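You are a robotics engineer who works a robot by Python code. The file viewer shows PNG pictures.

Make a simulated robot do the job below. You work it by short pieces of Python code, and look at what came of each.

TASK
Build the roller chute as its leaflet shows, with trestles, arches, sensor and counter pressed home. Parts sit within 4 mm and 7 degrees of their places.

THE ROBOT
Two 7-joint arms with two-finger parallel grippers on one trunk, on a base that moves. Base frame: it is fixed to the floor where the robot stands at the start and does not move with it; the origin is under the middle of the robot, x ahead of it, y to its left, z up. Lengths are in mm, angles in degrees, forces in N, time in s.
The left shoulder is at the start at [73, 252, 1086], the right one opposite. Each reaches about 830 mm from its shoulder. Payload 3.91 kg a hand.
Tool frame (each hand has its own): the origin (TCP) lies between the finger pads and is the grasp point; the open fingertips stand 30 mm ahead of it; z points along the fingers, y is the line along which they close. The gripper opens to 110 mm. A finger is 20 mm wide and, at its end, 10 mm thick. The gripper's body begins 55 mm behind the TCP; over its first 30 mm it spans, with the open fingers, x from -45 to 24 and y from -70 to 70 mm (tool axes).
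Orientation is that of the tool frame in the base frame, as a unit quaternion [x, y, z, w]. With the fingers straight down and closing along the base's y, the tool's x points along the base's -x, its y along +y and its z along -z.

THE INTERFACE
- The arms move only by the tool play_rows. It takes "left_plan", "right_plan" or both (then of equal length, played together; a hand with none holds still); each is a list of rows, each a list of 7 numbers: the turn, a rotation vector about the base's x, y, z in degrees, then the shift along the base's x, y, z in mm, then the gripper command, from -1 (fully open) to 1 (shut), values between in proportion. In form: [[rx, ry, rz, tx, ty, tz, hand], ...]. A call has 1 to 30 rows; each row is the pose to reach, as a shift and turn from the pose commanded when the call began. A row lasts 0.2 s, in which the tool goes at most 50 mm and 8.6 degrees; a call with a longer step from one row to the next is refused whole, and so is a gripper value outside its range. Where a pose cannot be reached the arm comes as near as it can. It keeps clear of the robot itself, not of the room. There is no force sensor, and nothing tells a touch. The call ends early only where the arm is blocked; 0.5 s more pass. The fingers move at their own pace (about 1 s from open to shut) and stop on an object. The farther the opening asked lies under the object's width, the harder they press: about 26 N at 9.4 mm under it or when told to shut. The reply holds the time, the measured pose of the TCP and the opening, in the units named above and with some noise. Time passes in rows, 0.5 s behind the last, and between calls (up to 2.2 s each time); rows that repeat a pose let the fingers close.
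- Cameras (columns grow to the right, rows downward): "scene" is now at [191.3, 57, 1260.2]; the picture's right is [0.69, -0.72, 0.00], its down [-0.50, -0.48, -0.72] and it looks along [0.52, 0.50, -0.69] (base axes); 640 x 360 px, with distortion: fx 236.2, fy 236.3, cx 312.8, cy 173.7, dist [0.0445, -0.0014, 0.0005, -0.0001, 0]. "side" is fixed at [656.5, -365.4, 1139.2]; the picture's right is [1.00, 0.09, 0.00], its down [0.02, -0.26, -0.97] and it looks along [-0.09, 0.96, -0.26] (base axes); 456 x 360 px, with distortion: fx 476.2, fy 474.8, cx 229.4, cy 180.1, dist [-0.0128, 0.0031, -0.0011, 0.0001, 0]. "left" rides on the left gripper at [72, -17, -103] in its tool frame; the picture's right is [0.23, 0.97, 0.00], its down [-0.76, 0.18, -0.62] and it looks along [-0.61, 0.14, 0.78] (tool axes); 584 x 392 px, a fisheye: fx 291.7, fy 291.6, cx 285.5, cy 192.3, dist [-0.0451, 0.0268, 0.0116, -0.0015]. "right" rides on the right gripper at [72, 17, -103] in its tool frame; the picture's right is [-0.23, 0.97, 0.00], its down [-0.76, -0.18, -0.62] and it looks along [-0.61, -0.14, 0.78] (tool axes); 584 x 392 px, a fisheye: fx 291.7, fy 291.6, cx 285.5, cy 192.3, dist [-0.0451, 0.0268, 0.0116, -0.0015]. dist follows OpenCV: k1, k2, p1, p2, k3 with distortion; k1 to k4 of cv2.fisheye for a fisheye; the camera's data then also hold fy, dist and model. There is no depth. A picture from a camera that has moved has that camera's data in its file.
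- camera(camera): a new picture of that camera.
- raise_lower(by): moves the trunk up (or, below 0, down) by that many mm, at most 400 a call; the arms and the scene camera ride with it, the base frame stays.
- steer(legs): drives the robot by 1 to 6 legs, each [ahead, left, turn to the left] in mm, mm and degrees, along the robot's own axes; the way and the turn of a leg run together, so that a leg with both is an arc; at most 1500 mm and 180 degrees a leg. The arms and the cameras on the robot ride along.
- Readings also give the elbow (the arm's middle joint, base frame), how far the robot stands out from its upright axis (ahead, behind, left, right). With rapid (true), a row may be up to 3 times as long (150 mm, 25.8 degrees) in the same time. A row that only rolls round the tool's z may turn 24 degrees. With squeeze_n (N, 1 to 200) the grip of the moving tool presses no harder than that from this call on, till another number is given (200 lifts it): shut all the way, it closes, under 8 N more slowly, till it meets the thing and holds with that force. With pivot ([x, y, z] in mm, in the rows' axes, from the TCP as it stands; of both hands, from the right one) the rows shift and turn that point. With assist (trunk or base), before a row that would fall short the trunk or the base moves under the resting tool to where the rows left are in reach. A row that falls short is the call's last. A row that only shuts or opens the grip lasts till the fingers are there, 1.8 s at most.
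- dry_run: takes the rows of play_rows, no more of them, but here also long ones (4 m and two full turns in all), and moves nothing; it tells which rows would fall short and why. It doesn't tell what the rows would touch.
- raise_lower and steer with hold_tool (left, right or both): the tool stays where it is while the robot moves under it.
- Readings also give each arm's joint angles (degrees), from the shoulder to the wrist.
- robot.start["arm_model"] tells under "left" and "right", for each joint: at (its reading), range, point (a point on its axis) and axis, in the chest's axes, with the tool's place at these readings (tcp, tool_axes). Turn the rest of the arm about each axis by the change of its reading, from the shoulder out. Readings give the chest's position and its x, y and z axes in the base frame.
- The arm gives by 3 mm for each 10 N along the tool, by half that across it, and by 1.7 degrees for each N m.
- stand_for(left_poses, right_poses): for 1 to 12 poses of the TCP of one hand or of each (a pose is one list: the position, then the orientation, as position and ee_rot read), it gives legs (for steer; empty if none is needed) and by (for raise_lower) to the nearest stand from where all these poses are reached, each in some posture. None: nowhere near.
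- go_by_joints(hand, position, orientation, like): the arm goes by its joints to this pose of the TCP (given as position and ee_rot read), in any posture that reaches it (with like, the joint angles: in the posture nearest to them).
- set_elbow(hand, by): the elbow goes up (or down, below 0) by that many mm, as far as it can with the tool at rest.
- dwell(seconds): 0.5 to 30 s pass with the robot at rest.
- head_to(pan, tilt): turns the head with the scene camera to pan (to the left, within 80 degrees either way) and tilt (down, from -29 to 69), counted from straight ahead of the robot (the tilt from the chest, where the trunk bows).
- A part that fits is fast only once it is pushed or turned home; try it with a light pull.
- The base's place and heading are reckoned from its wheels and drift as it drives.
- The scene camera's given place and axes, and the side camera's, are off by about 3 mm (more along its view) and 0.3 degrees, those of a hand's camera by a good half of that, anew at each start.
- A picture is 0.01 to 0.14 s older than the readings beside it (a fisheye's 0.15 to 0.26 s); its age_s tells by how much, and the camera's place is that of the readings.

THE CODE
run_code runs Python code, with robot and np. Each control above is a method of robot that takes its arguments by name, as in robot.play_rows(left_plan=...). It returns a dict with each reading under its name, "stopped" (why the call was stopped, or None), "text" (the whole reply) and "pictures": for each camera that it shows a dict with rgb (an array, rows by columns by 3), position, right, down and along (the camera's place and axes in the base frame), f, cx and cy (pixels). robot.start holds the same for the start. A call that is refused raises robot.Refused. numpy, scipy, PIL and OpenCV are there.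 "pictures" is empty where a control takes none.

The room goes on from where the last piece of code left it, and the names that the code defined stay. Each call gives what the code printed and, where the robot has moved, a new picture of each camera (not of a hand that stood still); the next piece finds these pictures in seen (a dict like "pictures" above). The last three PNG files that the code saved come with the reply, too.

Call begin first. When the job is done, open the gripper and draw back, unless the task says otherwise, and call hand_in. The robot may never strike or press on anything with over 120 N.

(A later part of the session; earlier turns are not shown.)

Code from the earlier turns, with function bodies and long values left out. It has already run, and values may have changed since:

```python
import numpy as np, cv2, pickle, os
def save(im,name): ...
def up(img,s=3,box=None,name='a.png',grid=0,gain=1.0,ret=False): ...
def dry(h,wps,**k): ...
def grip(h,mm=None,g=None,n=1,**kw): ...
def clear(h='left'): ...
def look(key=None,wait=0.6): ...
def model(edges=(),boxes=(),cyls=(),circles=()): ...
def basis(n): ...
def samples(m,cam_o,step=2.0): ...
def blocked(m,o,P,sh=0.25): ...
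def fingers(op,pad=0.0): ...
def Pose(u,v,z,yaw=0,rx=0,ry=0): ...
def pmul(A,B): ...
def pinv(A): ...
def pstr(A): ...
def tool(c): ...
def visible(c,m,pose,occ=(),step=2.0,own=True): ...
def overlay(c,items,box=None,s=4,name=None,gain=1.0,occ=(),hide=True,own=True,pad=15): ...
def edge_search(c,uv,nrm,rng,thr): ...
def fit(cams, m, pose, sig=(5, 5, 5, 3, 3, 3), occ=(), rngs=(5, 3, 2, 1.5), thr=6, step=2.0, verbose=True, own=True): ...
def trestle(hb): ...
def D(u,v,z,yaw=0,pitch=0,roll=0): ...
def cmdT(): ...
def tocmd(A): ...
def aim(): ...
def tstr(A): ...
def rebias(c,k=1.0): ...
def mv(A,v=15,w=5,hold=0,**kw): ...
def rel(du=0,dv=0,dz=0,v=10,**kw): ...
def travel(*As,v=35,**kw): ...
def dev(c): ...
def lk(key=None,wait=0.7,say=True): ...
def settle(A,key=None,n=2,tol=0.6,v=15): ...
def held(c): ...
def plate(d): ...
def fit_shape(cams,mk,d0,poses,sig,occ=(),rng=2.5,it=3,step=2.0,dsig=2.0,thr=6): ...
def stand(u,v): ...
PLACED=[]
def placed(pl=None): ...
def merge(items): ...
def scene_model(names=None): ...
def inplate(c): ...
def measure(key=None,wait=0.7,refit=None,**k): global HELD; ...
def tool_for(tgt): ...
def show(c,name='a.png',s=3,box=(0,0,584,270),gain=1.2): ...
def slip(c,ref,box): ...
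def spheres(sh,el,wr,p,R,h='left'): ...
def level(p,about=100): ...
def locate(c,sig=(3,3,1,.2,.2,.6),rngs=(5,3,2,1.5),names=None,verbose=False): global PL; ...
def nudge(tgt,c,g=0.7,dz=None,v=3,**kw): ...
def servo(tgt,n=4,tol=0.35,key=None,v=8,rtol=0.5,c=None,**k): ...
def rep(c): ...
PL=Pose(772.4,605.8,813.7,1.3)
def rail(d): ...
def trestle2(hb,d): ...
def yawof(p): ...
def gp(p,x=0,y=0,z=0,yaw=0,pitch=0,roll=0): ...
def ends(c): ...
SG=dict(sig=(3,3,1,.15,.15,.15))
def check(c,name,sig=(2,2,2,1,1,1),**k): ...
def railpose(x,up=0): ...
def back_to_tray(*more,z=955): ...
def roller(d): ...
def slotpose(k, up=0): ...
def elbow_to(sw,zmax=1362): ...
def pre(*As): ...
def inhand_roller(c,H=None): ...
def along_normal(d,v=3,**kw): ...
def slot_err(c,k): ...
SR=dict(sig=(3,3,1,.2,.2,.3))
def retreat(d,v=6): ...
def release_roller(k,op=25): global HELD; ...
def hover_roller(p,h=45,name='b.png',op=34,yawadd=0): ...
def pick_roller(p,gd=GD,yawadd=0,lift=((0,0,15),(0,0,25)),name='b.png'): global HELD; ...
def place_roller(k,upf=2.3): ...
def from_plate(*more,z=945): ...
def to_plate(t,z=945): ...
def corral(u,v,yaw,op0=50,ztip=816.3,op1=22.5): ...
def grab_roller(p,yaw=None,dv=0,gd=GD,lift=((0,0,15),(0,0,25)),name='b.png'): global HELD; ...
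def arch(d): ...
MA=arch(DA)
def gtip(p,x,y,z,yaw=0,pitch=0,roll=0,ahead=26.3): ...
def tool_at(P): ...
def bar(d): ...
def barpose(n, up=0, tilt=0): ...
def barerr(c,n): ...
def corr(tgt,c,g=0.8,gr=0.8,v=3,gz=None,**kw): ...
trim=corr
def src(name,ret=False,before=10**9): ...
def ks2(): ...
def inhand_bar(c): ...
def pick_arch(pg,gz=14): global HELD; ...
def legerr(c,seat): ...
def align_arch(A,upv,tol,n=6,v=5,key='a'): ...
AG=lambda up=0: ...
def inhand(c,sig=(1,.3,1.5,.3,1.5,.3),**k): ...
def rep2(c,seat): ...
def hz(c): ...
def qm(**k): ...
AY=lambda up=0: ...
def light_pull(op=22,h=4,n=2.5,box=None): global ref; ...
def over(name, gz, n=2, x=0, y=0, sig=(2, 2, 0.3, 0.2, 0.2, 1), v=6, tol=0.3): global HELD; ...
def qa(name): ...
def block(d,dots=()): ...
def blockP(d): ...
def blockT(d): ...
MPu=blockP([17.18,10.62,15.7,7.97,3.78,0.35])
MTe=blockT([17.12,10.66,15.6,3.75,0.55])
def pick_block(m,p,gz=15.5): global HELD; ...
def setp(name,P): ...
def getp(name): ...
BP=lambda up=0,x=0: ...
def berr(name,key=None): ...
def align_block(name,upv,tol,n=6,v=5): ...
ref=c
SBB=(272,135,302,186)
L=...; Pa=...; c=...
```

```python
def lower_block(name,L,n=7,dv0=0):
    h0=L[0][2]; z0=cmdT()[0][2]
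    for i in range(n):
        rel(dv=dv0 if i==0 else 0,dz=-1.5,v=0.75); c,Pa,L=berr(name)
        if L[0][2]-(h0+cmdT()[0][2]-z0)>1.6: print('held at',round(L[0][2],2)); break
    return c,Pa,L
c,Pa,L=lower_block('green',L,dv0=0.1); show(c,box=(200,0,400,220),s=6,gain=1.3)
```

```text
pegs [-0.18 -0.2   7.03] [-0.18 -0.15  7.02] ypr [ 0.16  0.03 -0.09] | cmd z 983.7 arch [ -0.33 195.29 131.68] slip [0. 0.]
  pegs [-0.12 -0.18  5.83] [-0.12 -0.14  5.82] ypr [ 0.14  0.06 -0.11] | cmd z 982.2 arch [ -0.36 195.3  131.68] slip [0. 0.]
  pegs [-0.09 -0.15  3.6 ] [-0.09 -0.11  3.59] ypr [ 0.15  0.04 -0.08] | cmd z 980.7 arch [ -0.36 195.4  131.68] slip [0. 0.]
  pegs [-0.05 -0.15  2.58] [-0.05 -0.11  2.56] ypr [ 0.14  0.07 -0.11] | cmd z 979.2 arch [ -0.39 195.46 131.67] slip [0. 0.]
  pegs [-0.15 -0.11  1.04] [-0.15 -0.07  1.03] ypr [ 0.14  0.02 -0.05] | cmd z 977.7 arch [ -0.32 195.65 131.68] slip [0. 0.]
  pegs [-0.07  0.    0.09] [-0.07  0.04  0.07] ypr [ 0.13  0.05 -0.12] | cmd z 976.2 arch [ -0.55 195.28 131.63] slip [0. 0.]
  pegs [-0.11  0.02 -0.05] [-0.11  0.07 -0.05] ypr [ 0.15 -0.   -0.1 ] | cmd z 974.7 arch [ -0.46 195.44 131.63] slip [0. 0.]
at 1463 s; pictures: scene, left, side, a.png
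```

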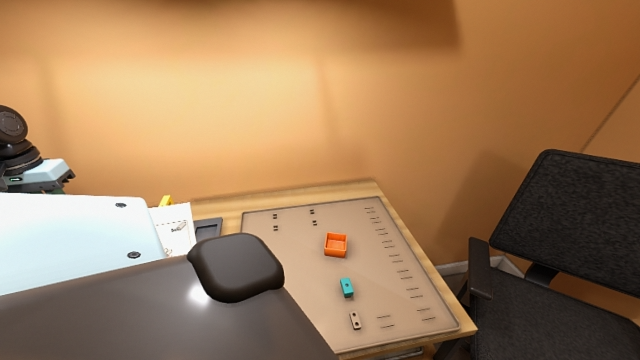

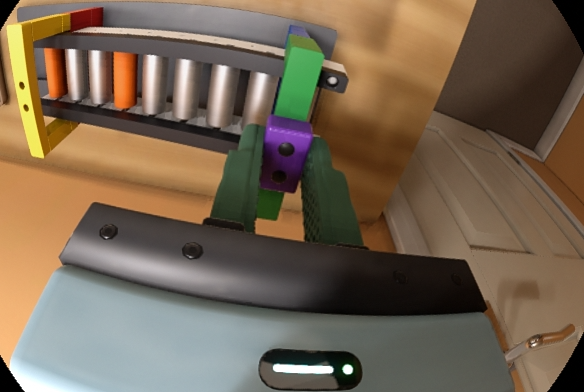

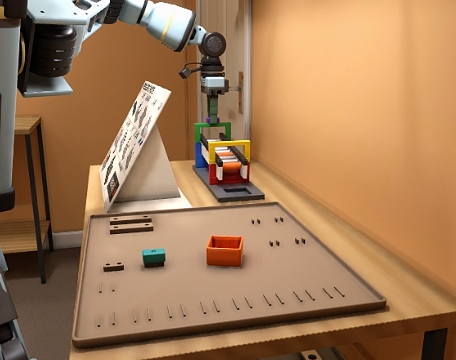

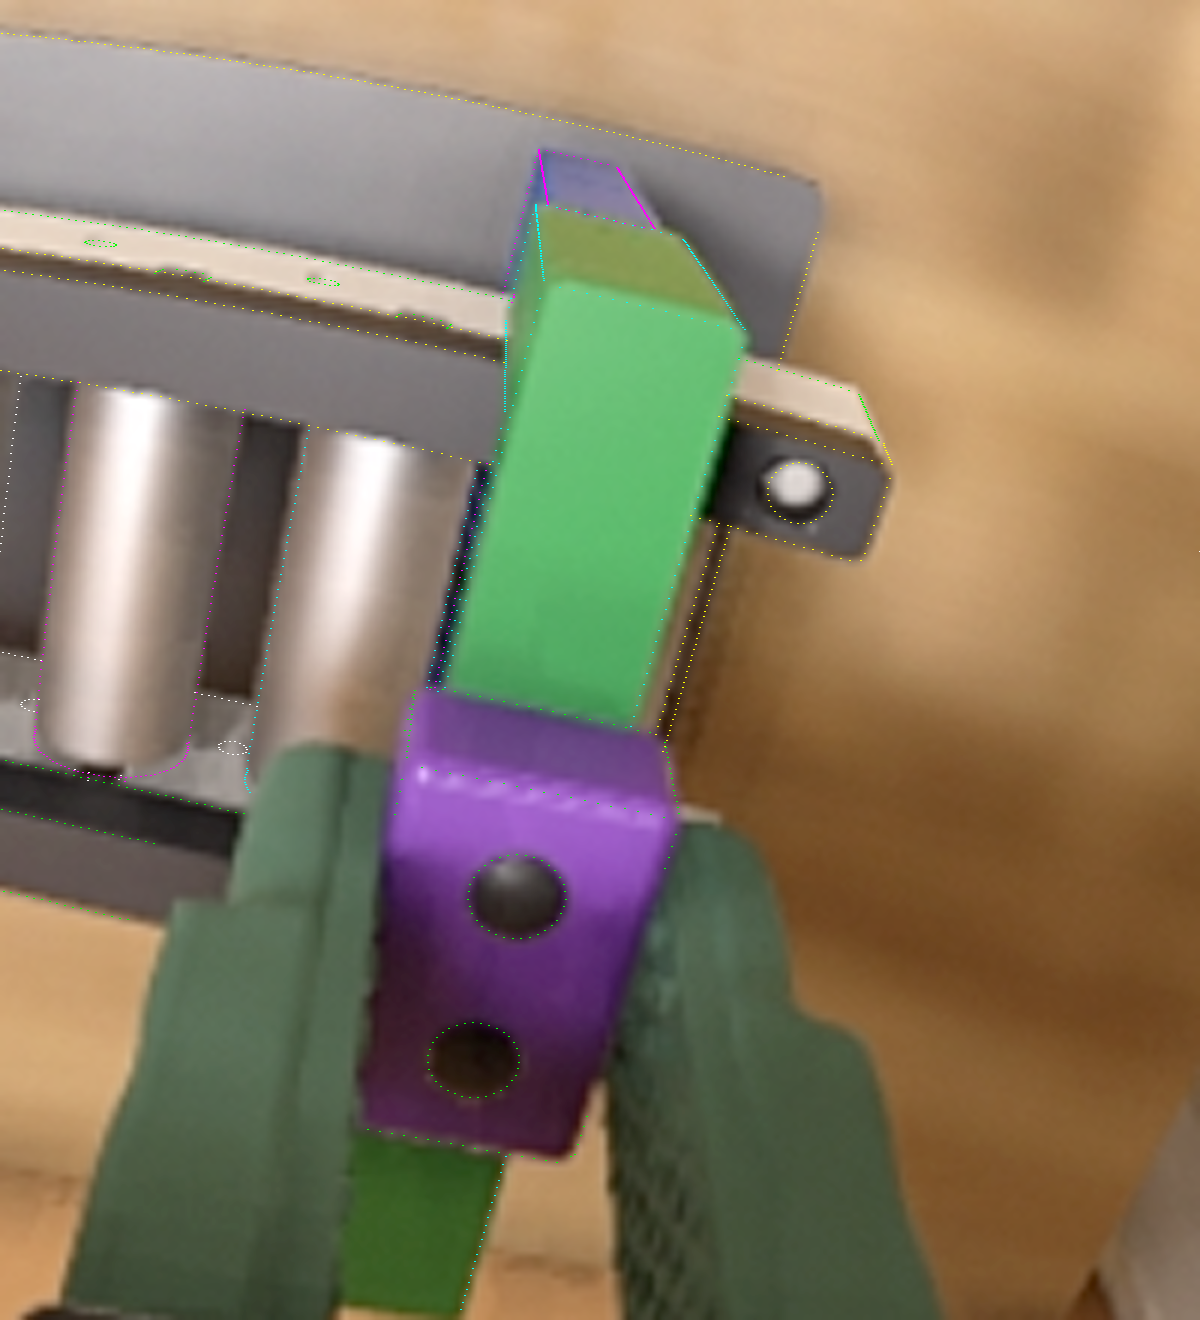

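```python
for dz in(-3,-3,-2.7): rel(dz=dz,v=1.5,lag=25,hold=3); c,Pa,L=berr('green')
rel(dz=9.3,v=2,lag=25); c,Pa,L=berr('green')
c0,c1,s0,s1=light_pull(op=28,box=SBB)
save(np.hstack([up(k,10,(185,90,260,170),ret=True,gain=1.3) for k in (s0,s1)]),'b.png')
```

```text
pegs [-0.14  0.03 -0.11] [-0.14  0.08 -0.08] ypr [ 0.16 -0.08 -0.11] | cmd z 971.7 arch [ -0.44 195.46 131.63] slip [0. 0.]
  pegs [-0.14  0.04 -0.11] [-0.14  0.08 -0.04] ypr [ 0.14 -0.23 -0.03] | cmd z 968.7 arch [ -0.45 195.42 131.63] slip [0. 0.]
  pegs [-0.08 -0.03  0.27] [-0.08  0.05  0.39] ypr [ 0.25 -0.36 -0.  ] | cmd z 966.0 arch [ -0.67 195.24 131.64] slip [0.   0.25]
  pegs [ 0.18  0.03 -0.02] [0.18 0.1  0.01] ypr [ 0.22 -0.09  0.  ] | cmd z 975.3 arch [ -0.73 195.43 131.63] slip [0.   0.25]
left opening 27.8 pos [461.2, 1005.3, 974.2] 
left opening 21.9 pos [461.7, 1005.4, 974.2] 
  opening 21.9 21.6 rise 3.5 slip (array([ 0.  , -3.25]), 0.97)
at 1475 s; pictures: scene, side, b.png
```

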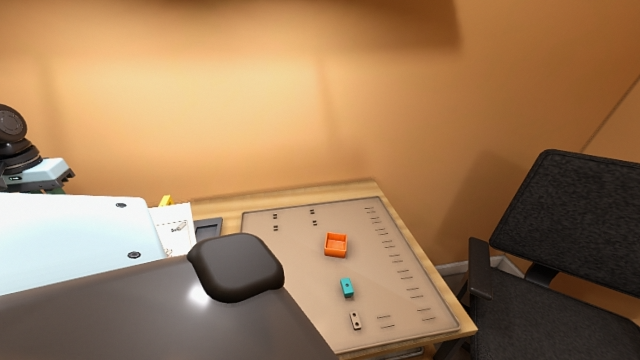

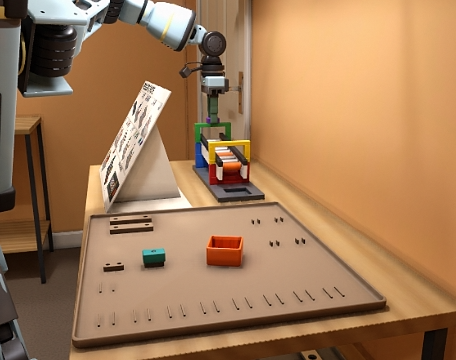

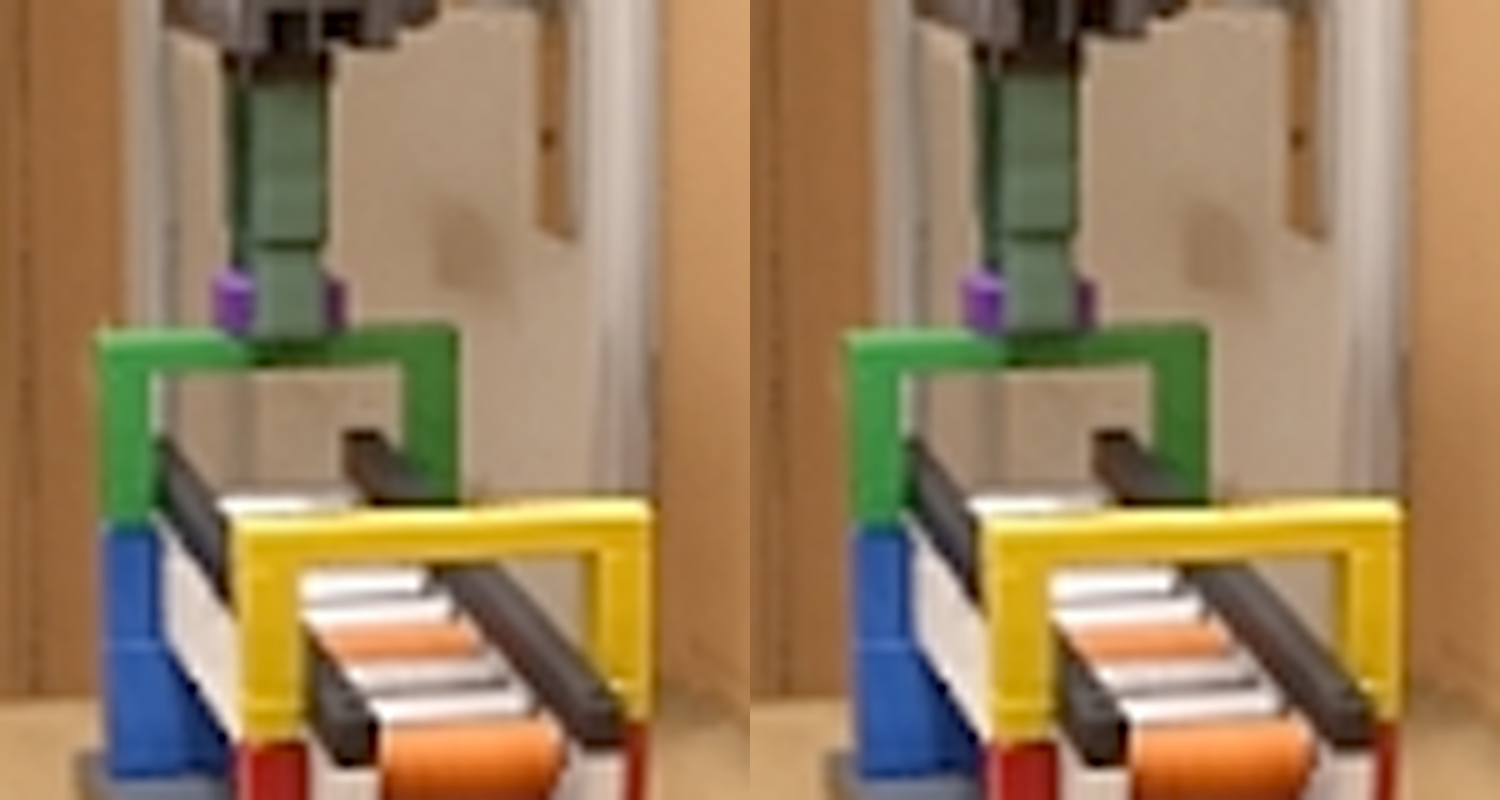

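```python
grip('left',36,n=2,squeeze_n=200); HELD=None; rel(dz=34,v=8)
PLACED.append(('purple',MPu,pmul(getp('green'),Pose(0,0,16))))
travel(D(772,700,1012,1,0,5),D(775,480,990,0,0,5),D(760,330,955,0),D(690,200,935,0),v=30); stand(-10,401)
pt=Pose(544.8,168.3,828.4,0.5); travel(gp(pt,0,0,55),v=25); c=lk(); rebias(c); pt=fit(c,MTe,pt,(5,5,.2,.1,.1,2),rngs=(9,5,3,2,1.5),step=1.0)
overlay(c,[(MTe,pt)],box=(230,60,350,200),s=7,name='a.png')
```

```text
left opening 35.8 pos [461.8, 1007.2, 978.5] 
  elbow 1248 -> 1313 swivel 68 -> 50 
tcp [691.78 200.   932.3 ] ypr [-0.26 -0.47 -0.04] err [-0.16  1.57 -1.72] q [-17.8, 131.9, 15.5, 108.0, 114.3, -50.9, 90.1] clear [('lamp', 67, 'elbow'), ('leaf', 52, 'cam')]
walk [[-68.37244717219377, -116.2650268568249, 0]] None -> [-10.54 396.81   0.  ] -40.4
tcp [544.65 170.05 884.3 ] ypr [0.44 0.13 0.09] err [-0.15  1.75  0.9 ] q [-29.7, 135.0, 23.0, 104.0, 110.0, -47.7, 96.3] clear []
  tool p [543.96 169.36 885.15] ypr [0.5  0.1  0.05] dev [-0.84  1.06  1.75] [ 0.05 -0.1  -0.  ] open 35.8
fit p [545.31 169.34 828.41] yaw 0.89 ry 0.00 rx -0.00 | n 230 med 0.26 dx [ 0.52  1.03  0.01 -0.    0.    0.39] sd [0.19 0.12 0.2  0.1  0.1  0.65]
at 1493 s; pictures: scene, right, left, side, a.png
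```

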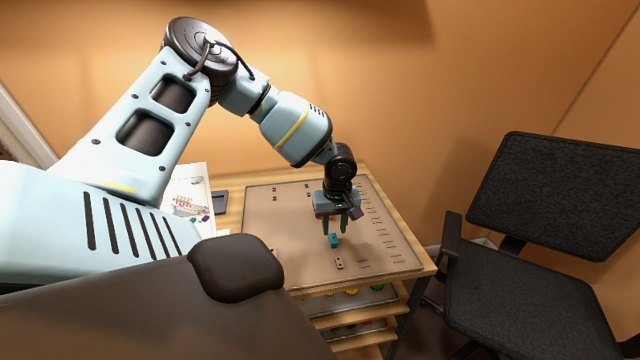

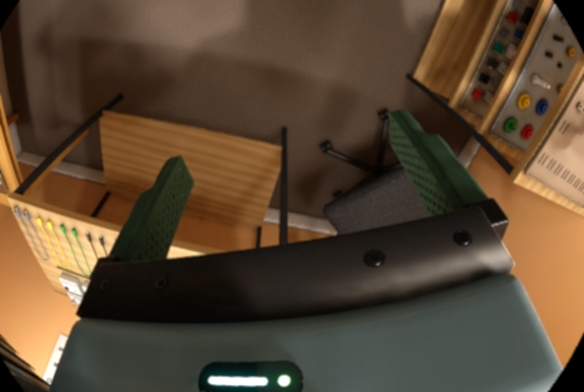

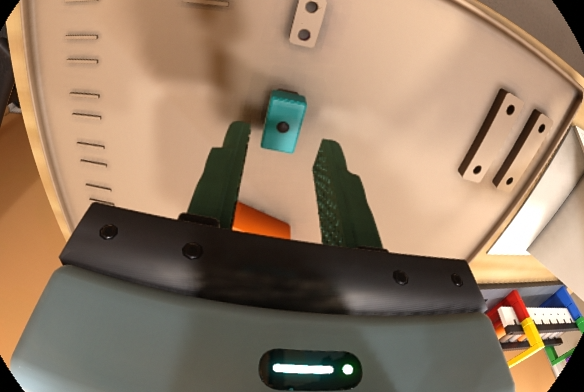

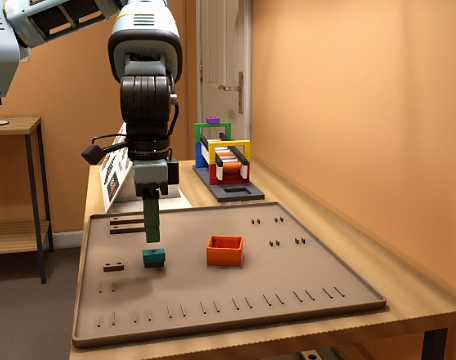

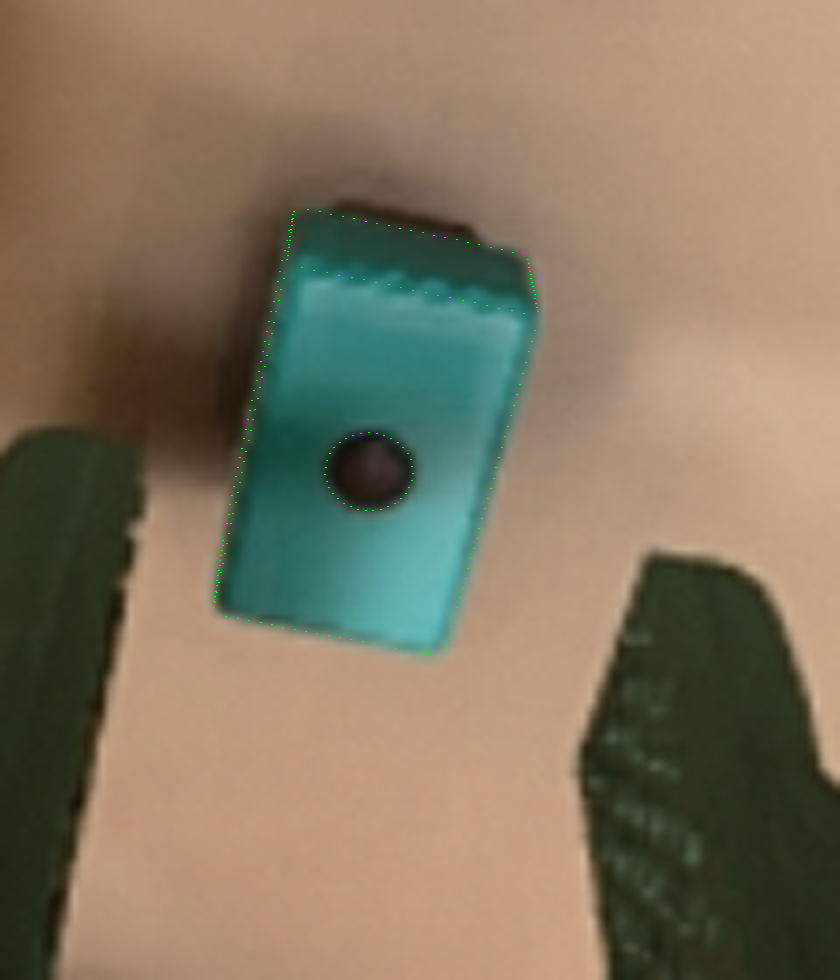

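```python
c=pick_block(MTe,pt)
```

```text
settled p [544.88 169.17 865.4 ] ypr [ 0.88 -0.    0.1 ] dev [-0.43 -0.17  1.  ] [ 0.1   0.01 -0.  ] n 1
fit p [545.42 169.47 828.42] yaw 1.06 ry 0.00 rx -0.01 | n 230 med 0.28 dx [ 0.11  0.13  0.02 -0.01  0.    0.17] sd [0.18 0.11 0.2  0.1  0.1  0.53]
  settled p [546.51 169.84 843.43] ypr [0.93 0.04 0.04] dev [ 1.1   0.37 -0.49] [ 0.05 -0.04 -0.13] n 1
p [ 1.14 -0.52 15.03] yaw 179.76 ry -0.05 rx 179.95
p [ 0.2  -0.78 14.98] yaw 179.76 ry -0.14 rx 179.95
p [ 0.08  0.28 14.76] yaw 179.85 ry -0.05 rx 179.92
left opening 20.8 pos [460.8, 336.0, 842.7] 
  tool p [544.48 168.69 880.81] ypr [ 1.45 -0.01  0.02] dev [-0.6  -0.06  0.13] [0.   0.03 0.46] open 20.8
fit p [544.97 168.65 865.64] yaw 1.46 ry 0.03 rx -0.01 | n 137 med 0.30 dx [ 0.57 -0.06 -0.41 -0.03  0.02  0.01] sd [0.31 0.16 0.52 0.29 0.56 0.28]
in hand p [-0.49 -0.06 15.17] yaw 179.99 ry -0.02 rx 179.97
at 1505 s; pictures: scene, left, side, a.png, b.png
```

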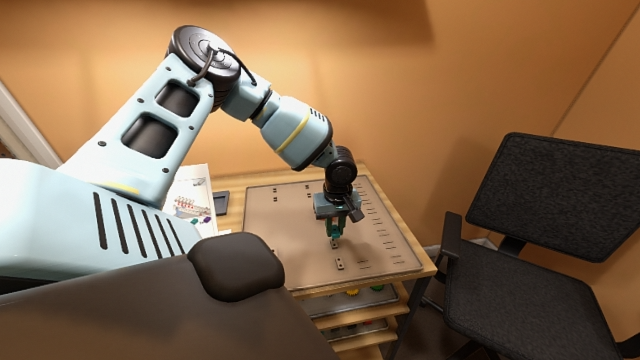

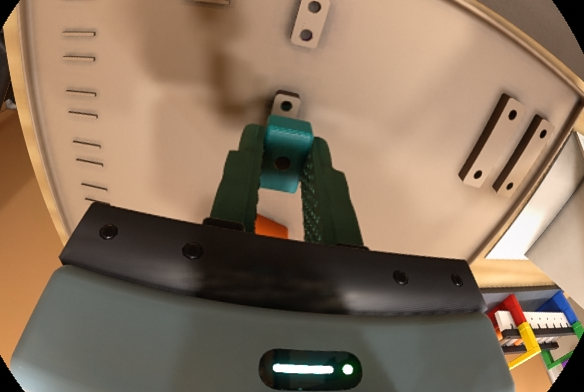

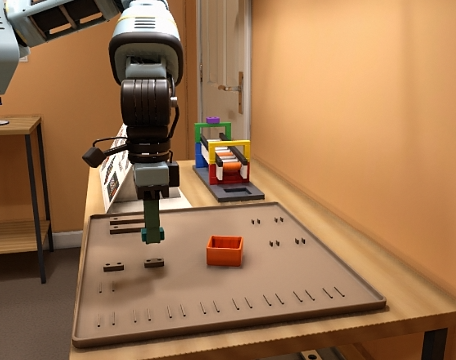

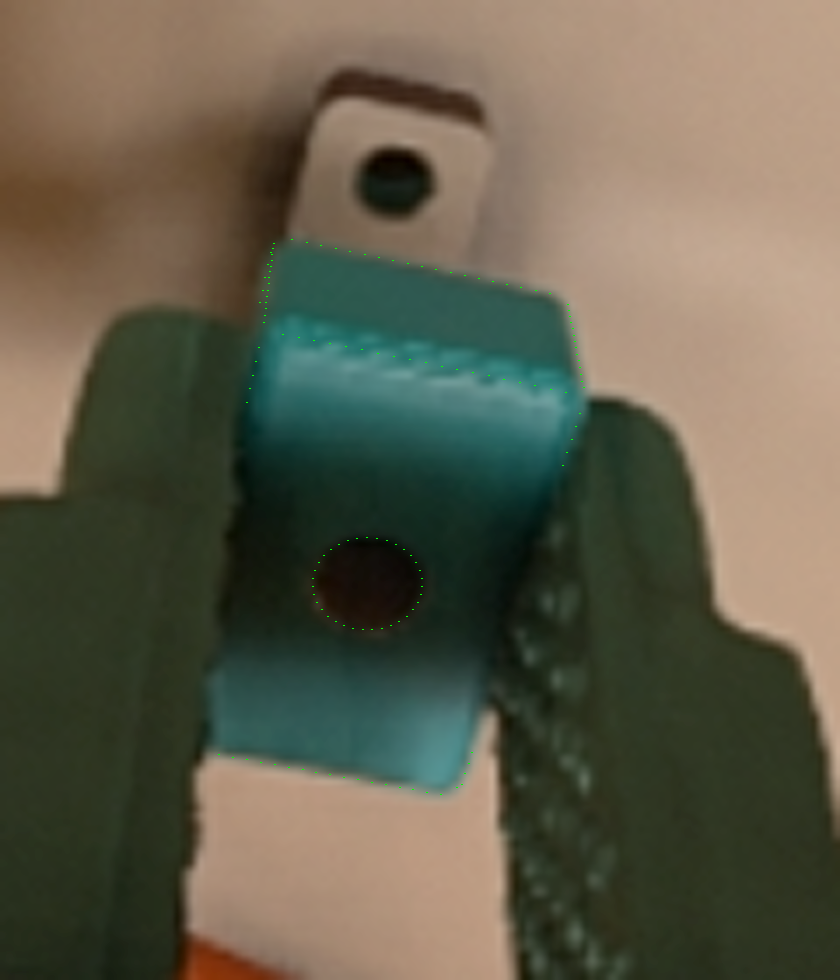

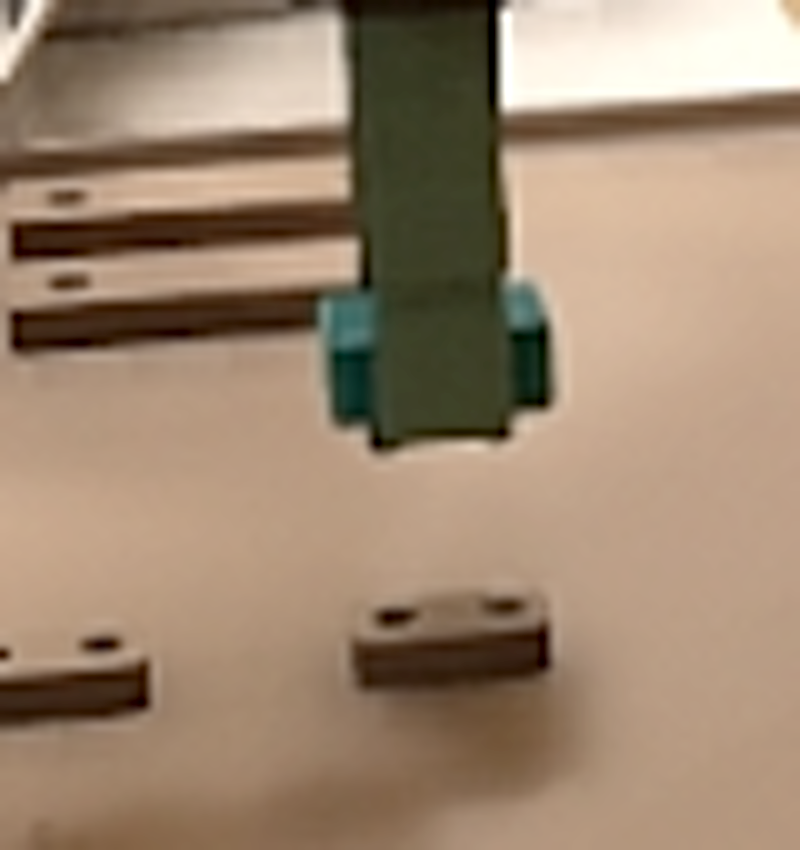

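```python
travel(D(560,200,935,0),v=30); stand(122,401)
BT=lambda up=0,x=0: pmul(getp('yellow'),Pose(x,0,16+up))
travel(D(760,330,970,0),D(780,450,990,1),tool_for(BT(28,22)),v=30)
c=look(); locate(c,sig=(5,5,1,.2,.2,.6),rngs=(8,5,3,2),verbose=True); c=measure('bt0',**SG); ry_=check(c,'yellow',sig=(1,1,.3,.2,.2,.5),rngs=(2,1.5),step=1.0); inhand(c,sig=(1,.3,.5,.3,.5,.3)); print(clear())
show(c,box=(200,0,400,220),s=6,gain=1.3)
```

```text
tcp [558.84 201.02 935.1 ] ypr [ 0.33 -0.04 -0.23] err [-1.16  1.03  0.9 ] q [-20.6, 127.2, 21.6, 107.6, 109.0, -55.7, 92.9] clear []
walk [[64.37509102785441, 116.50225689223528, 0]] None -> [119.12 401.04   0.  ] -40.6
tcp [788.72 606.31 983.7 ] ypr [ 1.61 -0.02 -0.11] err [-1.26 -0.67 -0.38] q [61.7, 131.0, -73.8, 103.9, 118.6, -58.5, 30.7] clear [('lamp', 72, 'elbow'), ('leaf', 58, 'cam')]
fit p [769.25 607.22 812.41] yaw 1.57 ry -0.14 rx -0.34 | n 1861 med 0.33 dx [ 0.38  1.02 -0.84 -0.34 -0.14  0.07] sd [0.13 0.11 0.19 0.06 0.11 0.04]
  part in plate: p [ 19.58  -2.03 156.29] yaw -0.02 ry 0.08 rx 0.14 | plate [769.3 607.  812.2] 1.65 | cmd z 984.1 open 20.8
   yellow p [ -0.47   0.4  111.74] yaw -0.25 ry 0.04 rx -0.01 | off [-0.27  0.35  0.19]
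   in-hand change [-0.03 -0.01 -0.11] [-0.01  0.01  0.05]
{'lamp': (90, 'elbow'), 'leaflet': (68, 'cam'), 'stand': (144, 'finger'), 'wall': (99, 'fore')}
at 1517 s; pictures: scene, right, left, side, a.png
```

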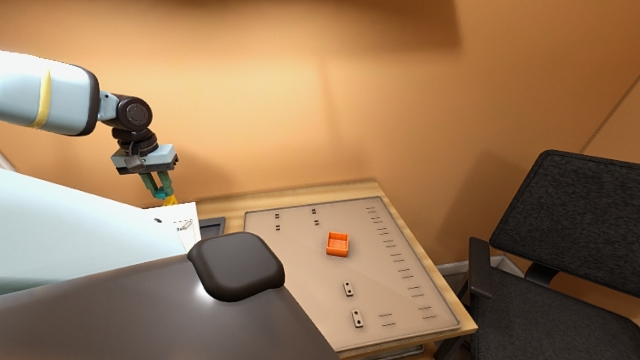

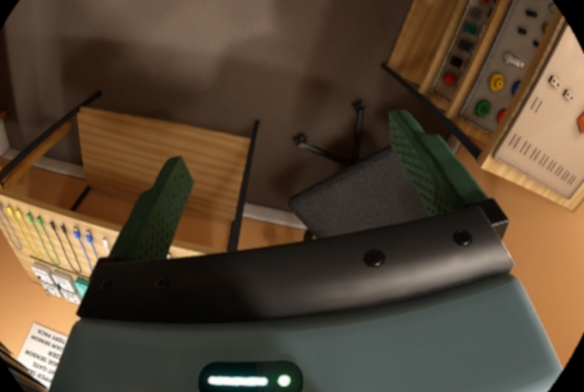

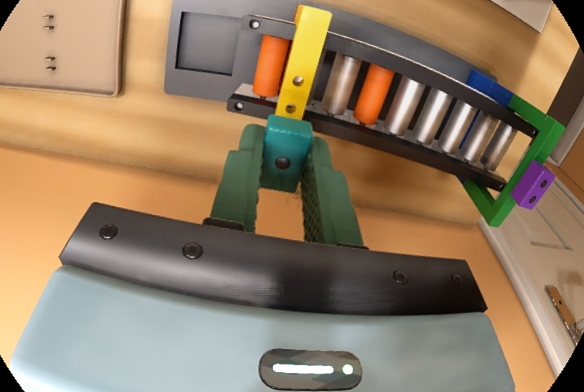

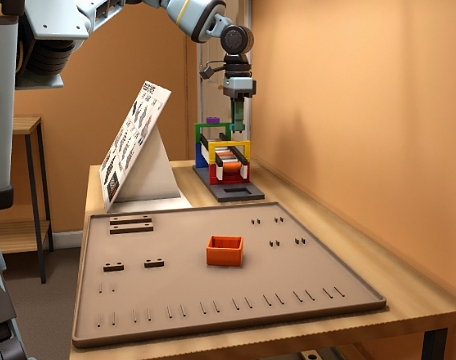

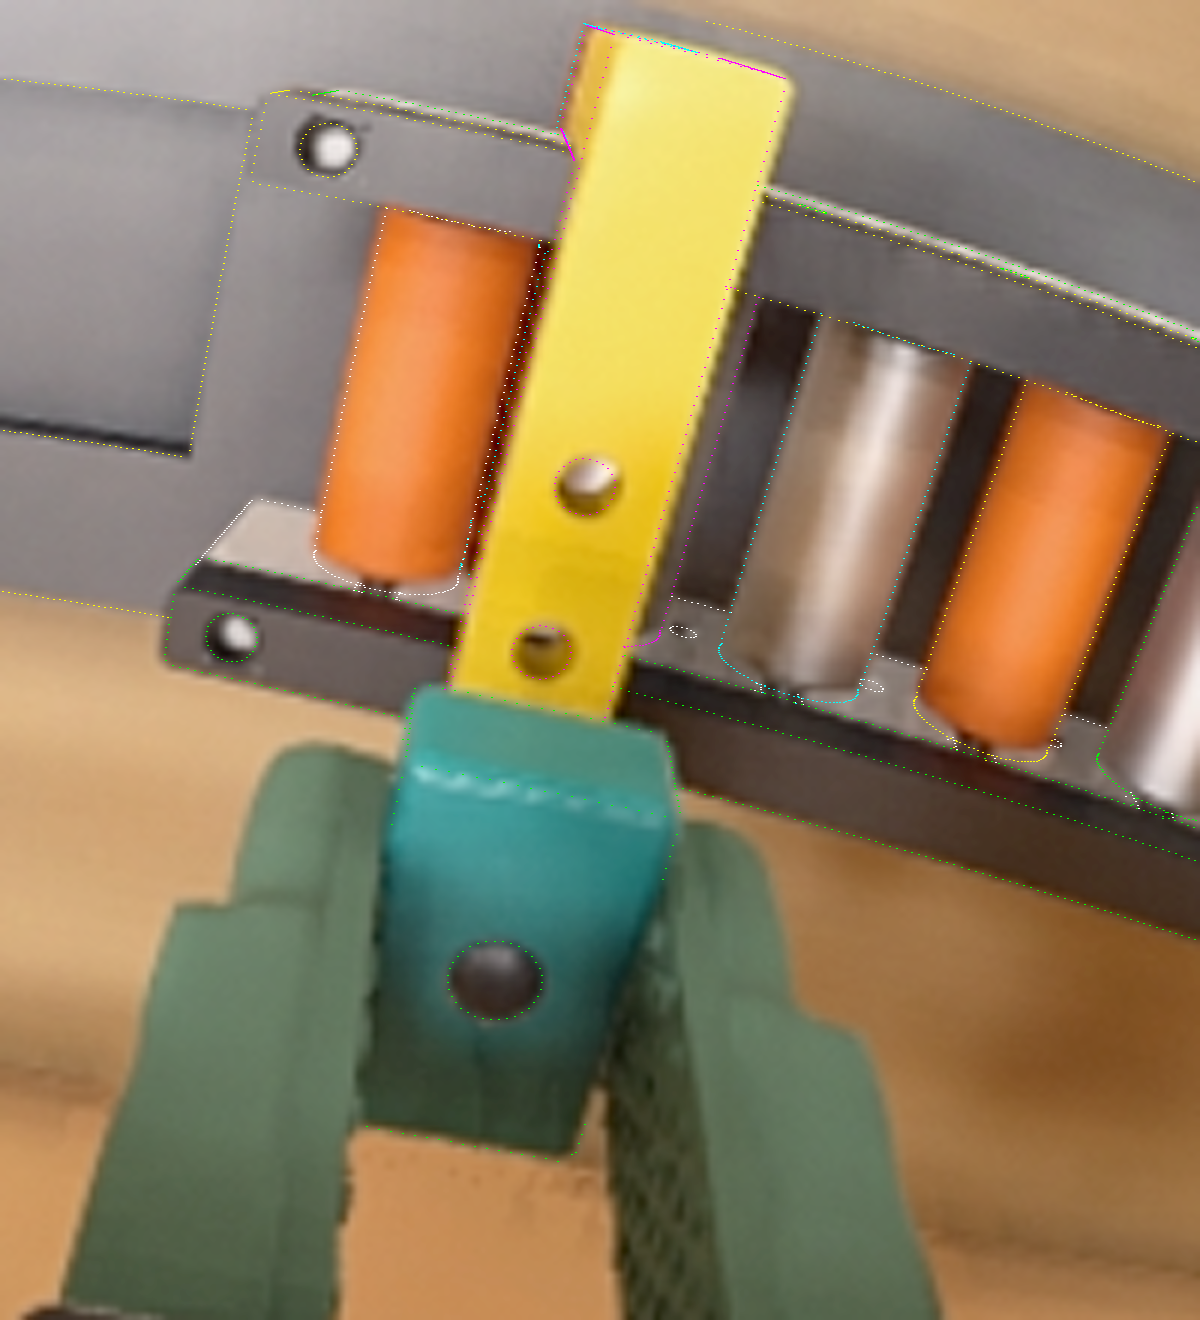

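```python
setp('yellow',Pose(-0.45,0.4,111.7,-0.2)); ref=c; SBB=(270,125,304,178)
c,Pa,L=align_block('yellow',12,0.4,n=2)
c,Pa,L=berr('yellow')
for upv in(11,10,9.3):
    trim(pmul(Pa,Pose(0,0,16+upv)),c,g=0.4,gr=0.15,gz=0.7,v=1); c,Pa,L=berr('yellow')
```

```text
pegs [-0.53 -0.25 12.35] [-0.53 -0.21 12.34] ypr [0.13 0.02 0.11] | cmd z 967.5 arch [ -0.33   0.31 111.79] slip [-0.25  0.  ]
  pegs [-0.53 -0.27 12.4 ] [-0.53 -0.24 12.38] ypr [0.11 0.04 0.07] | cmd z 967.2 arch [ -0.36   0.48 111.79] slip [-0.25  0.  ]
  pegs [ 0.09  0.22 11.66] [ 0.09  0.25 11.66] ypr [ 0.09 -0.01  0.12] | cmd z 967.0 arch [ -0.31   0.24 111.8 ] slip [-0.25  0.  ]
  pegs [ 0.27  0.33 11.67] [ 0.27  0.37 11.65] ypr [0.12 0.06 0.09] | cmd z 966.5 arch [ -0.32   0.67 111.78] slip [-0.25  0.  ]
  pegs [ 0.19  0.22 10.1 ] [ 0.19  0.09 10.25] ypr [-0.41 -0.47  0.03] | cmd z 965.3 arch [ -0.41   0.19 111.8 ] slip [-0.25  0.25]
  pegs [0.21 0.27 9.2 ] [0.21 0.14 9.35] ypr [-0.4  -0.49 -0.  ] | cmd z 964.7 arch [ -0.42   0.44 111.8 ] slip [-0.25  0.25]
at 1525 s; pictures: scene, left, side
```

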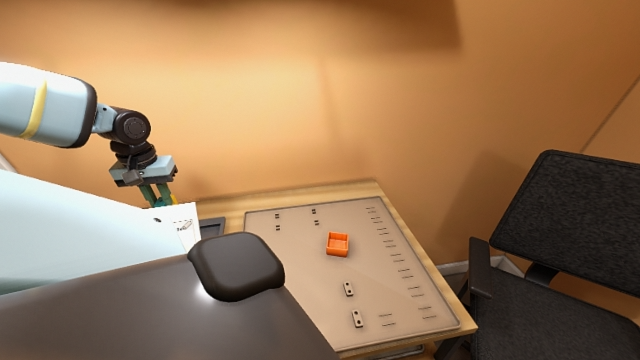

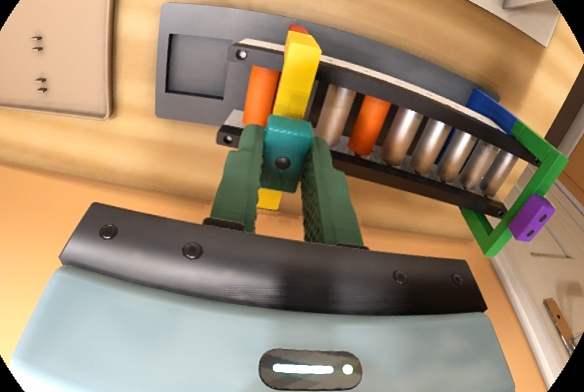

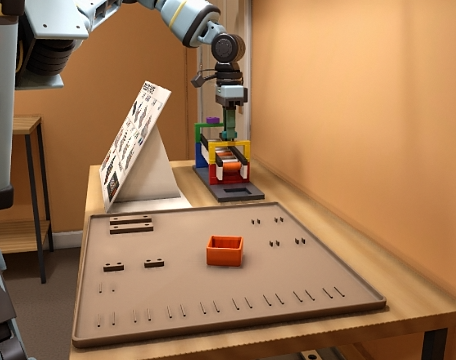

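```python
c,Pa,L=lower_block('yellow',L); show(c,box=(200,0,400,220),s=5,gain=1.3)
```

```text
pegs [0.18 0.26 8.19] [0.18 0.13 8.35] ypr [-0.42 -0.51 -0.03] | cmd z 963.2 arch [ -0.37   0.55 111.79] slip [-0.25  0.25]
  pegs [0.18 0.22 6.57] [0.17 0.1  6.72] ypr [-0.39 -0.49  0.05] | cmd z 961.7 arch [ -0.4    0.21 111.78] slip [-0.25  0.25]
  pegs [0.25 0.23 5.13] [0.25 0.1  5.28] ypr [-0.4  -0.47 -0.03] | cmd z 960.2 arch [ -0.44   0.53 111.76] slip [-0.25  0.25]
  pegs [0.21 0.22 3.51] [0.21 0.1  3.66] ypr [-0.36 -0.47  0.05] | cmd z 958.7 arch [ -0.44   0.19 111.76] slip [-0.25  0.25]
  pegs [0.21 0.25 2.63] [0.21 0.14 2.77] ypr [-0.37 -0.46 -0.06] | cmd z 957.2 arch [ -0.39   0.63 111.75] slip [-0.25  0.25]
  pegs [0.19 0.29 0.33] [0.19 0.18 0.48] ypr [-0.34 -0.48  0.01] | cmd z 955.7 arch [ -0.41   0.24 111.72] slip [-0.25  0.25]
  pegs [ 0.04  0.06 -0.5 ] [ 0.04 -0.05 -0.37] ypr [-0.35 -0.42 -0.04] | cmd z 954.2 arch [ -0.42   0.5  111.74] slip [-0.25  0.25]
at 1533 s; pictures: scene, left, side, a.png
```

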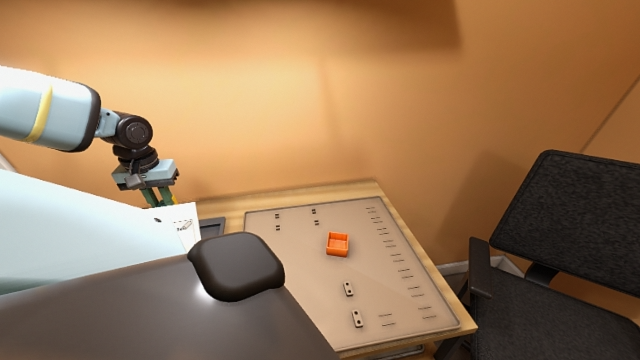

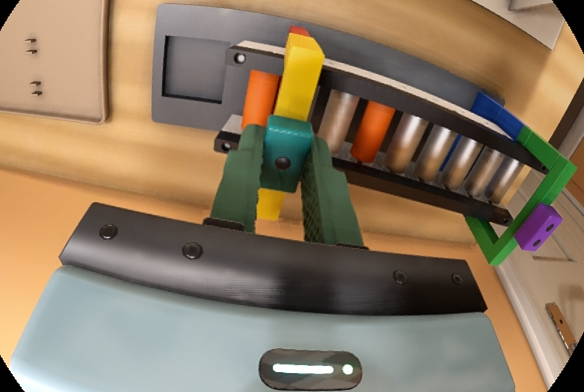

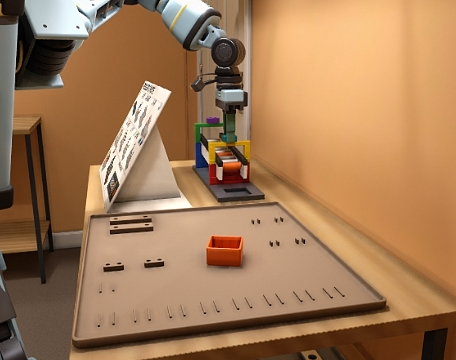

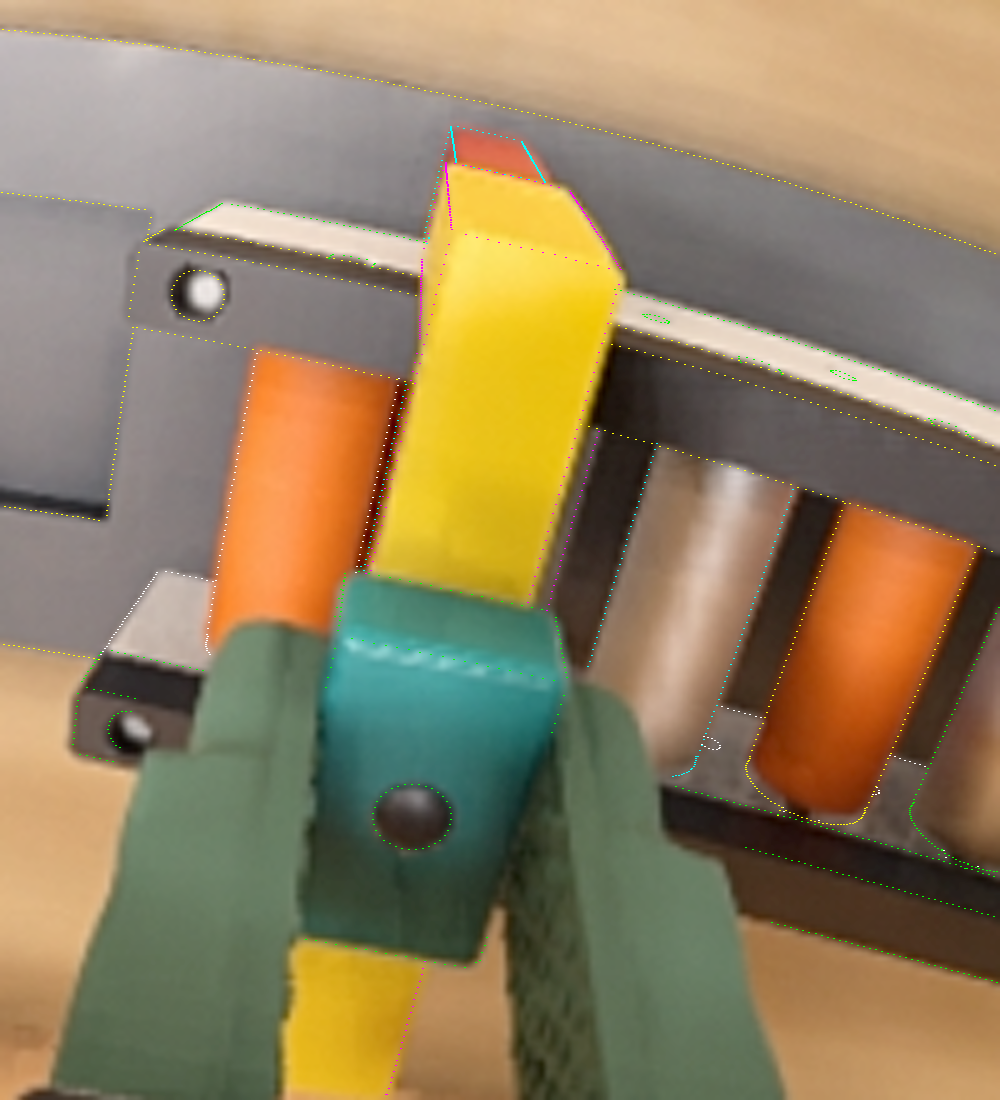

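```python
for dz in(-3.5,-3.5,-2.7): rel(dz=dz,v=1.5,lag=25,hold=3); c,Pa,L=berr('yellow')
rel(dz=9.3,v=2,lag=25); c,Pa,L=berr('yellow')
c0,c1,s0,s1=light_pull(op=28,box=SBB)
save(np.hstack([up(k,10,(190,105,265,190),ret=True,gain=1.3) for k in (s0,s1)]),'b.png')
```

```text
pegs [ 0.02  0.18 -0.54] [ 0.02  0.08 -0.41] ypr [-0.32 -0.42 -0.01] | cmd z 950.7 arch [ -0.4    0.42 111.75] slip [-0.25  0.25]
  pegs [ 0.05  0.18 -0.56] [ 0.05  0.09 -0.41] ypr [-0.31 -0.49 -0.  ] | cmd z 947.2 arch [ -0.41   0.41 111.74] slip [-0.25  0.25]
  pegs [ 0.23  0.15 -0.64] [ 0.23  0.04 -0.49] ypr [-0.33 -0.47 -0.27] | cmd z 944.5 arch [ -0.4    0.45 111.74] slip [-0.5   0.25]
  pegs [ 0.22  0.17 -0.65] [ 0.22  0.07 -0.52] ypr [-0.31 -0.4  -0.24] | cmd z 953.8 arch [ -0.37   0.45 111.74] slip [-0.25  0.5 ]
left opening 27.8 pos [530.6, 825.2, 954.8] 
left opening 21.9 pos [530.6, 825.2, 954.9] 
  opening 21.9 21.7 rise 1.1 slip (array([-0.25, -2.5 ]), 0.99)
at 1546 s; pictures: scene, side, b.png
```

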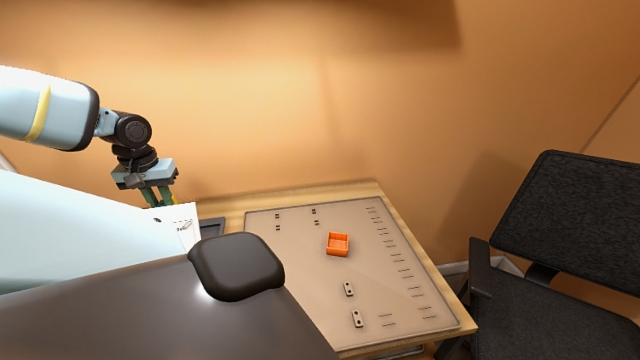

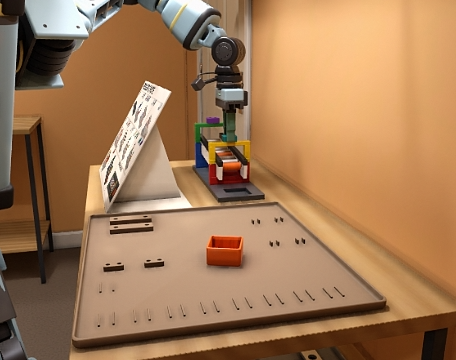

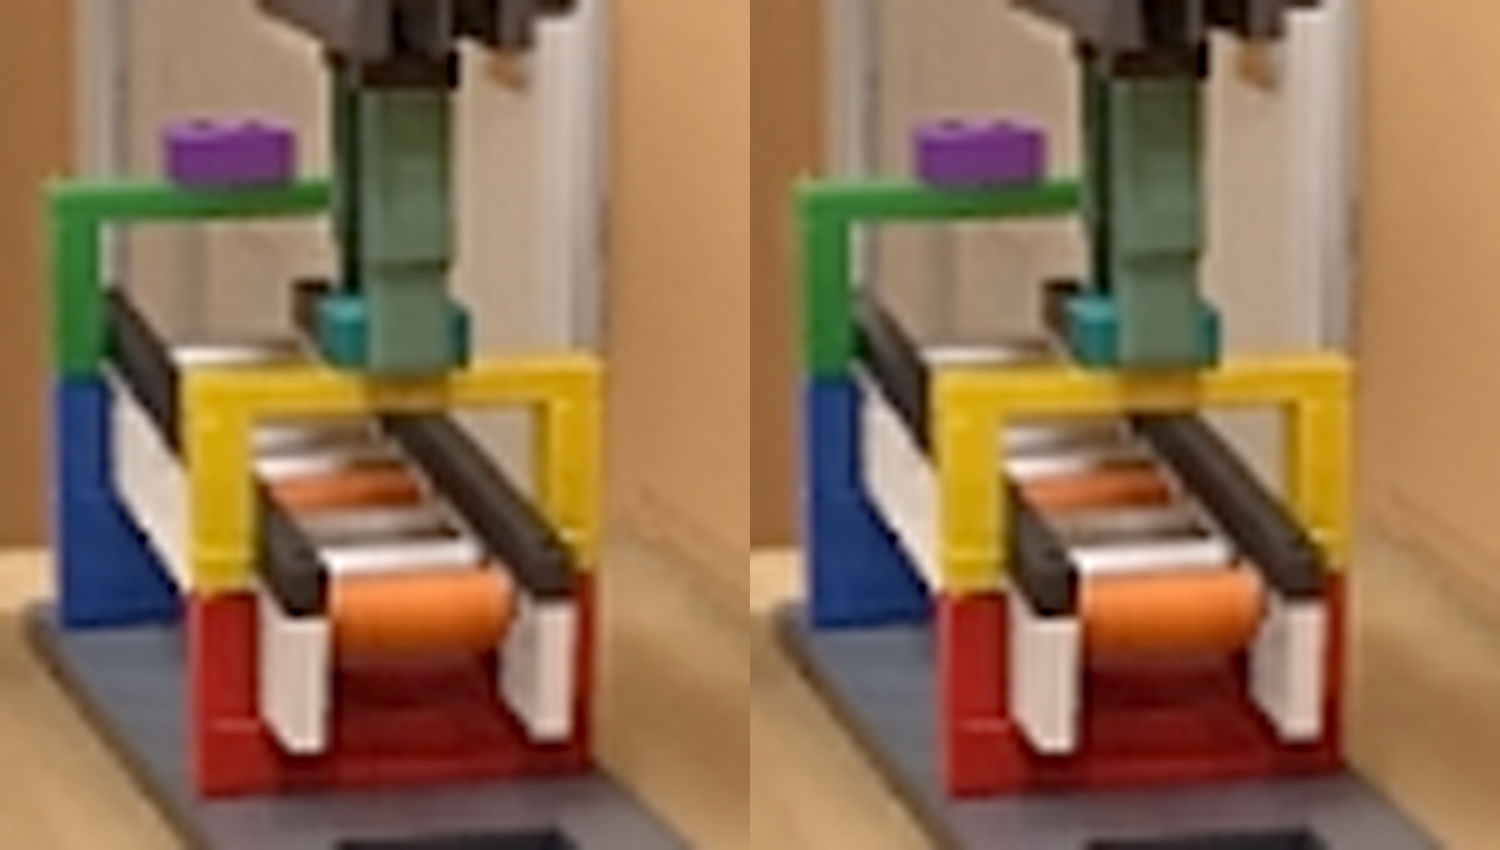

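```python
grip('left',36,n=2,squeeze_n=200); HELD=None; rel(dz=36,v=8)
PLACED.append(('teal',MTe,pmul(getp('yellow'),Pose(0,0,15.7))))
travel(D(772,520,990,0,0,10),D(765,480,930,0,0,35),v=25); c1=measure('lv1',**SR)
A2=D(760,490,880,0,0,60); pre(A2); dry('left',[tocmd(A2)]); show(c1,gain=1.2)
```

```text
left opening 35.9 pos [531.0, 825.2, 958.2] 
tcp [765.94 480.82 929.1 ] ypr [ 0.31 -0.11 34.94] err [-0.48  0.3   0.63] q [11.7, 113.3, -21.8, 108.9, 93.8, -84.3, 75.6] clear [('lamp', 55, 'elbow'), ('leaf', 34, 'cam')]
  part in plate: - | plate [770.1 609.  812.6] 1.77 | cmd z 928.5 open 35.9
  predicted {'lamp': (120, 'elbow'), 'leaflet': (53, 'fore'), 'stand': (59, 'cam'), 'wall': (124, 'fore')} q [-34. 118.   7.  98.  92. -95.  83.] err 0.0
every row is in reach
at 1552 s; pictures: scene, left, side, a.png
```

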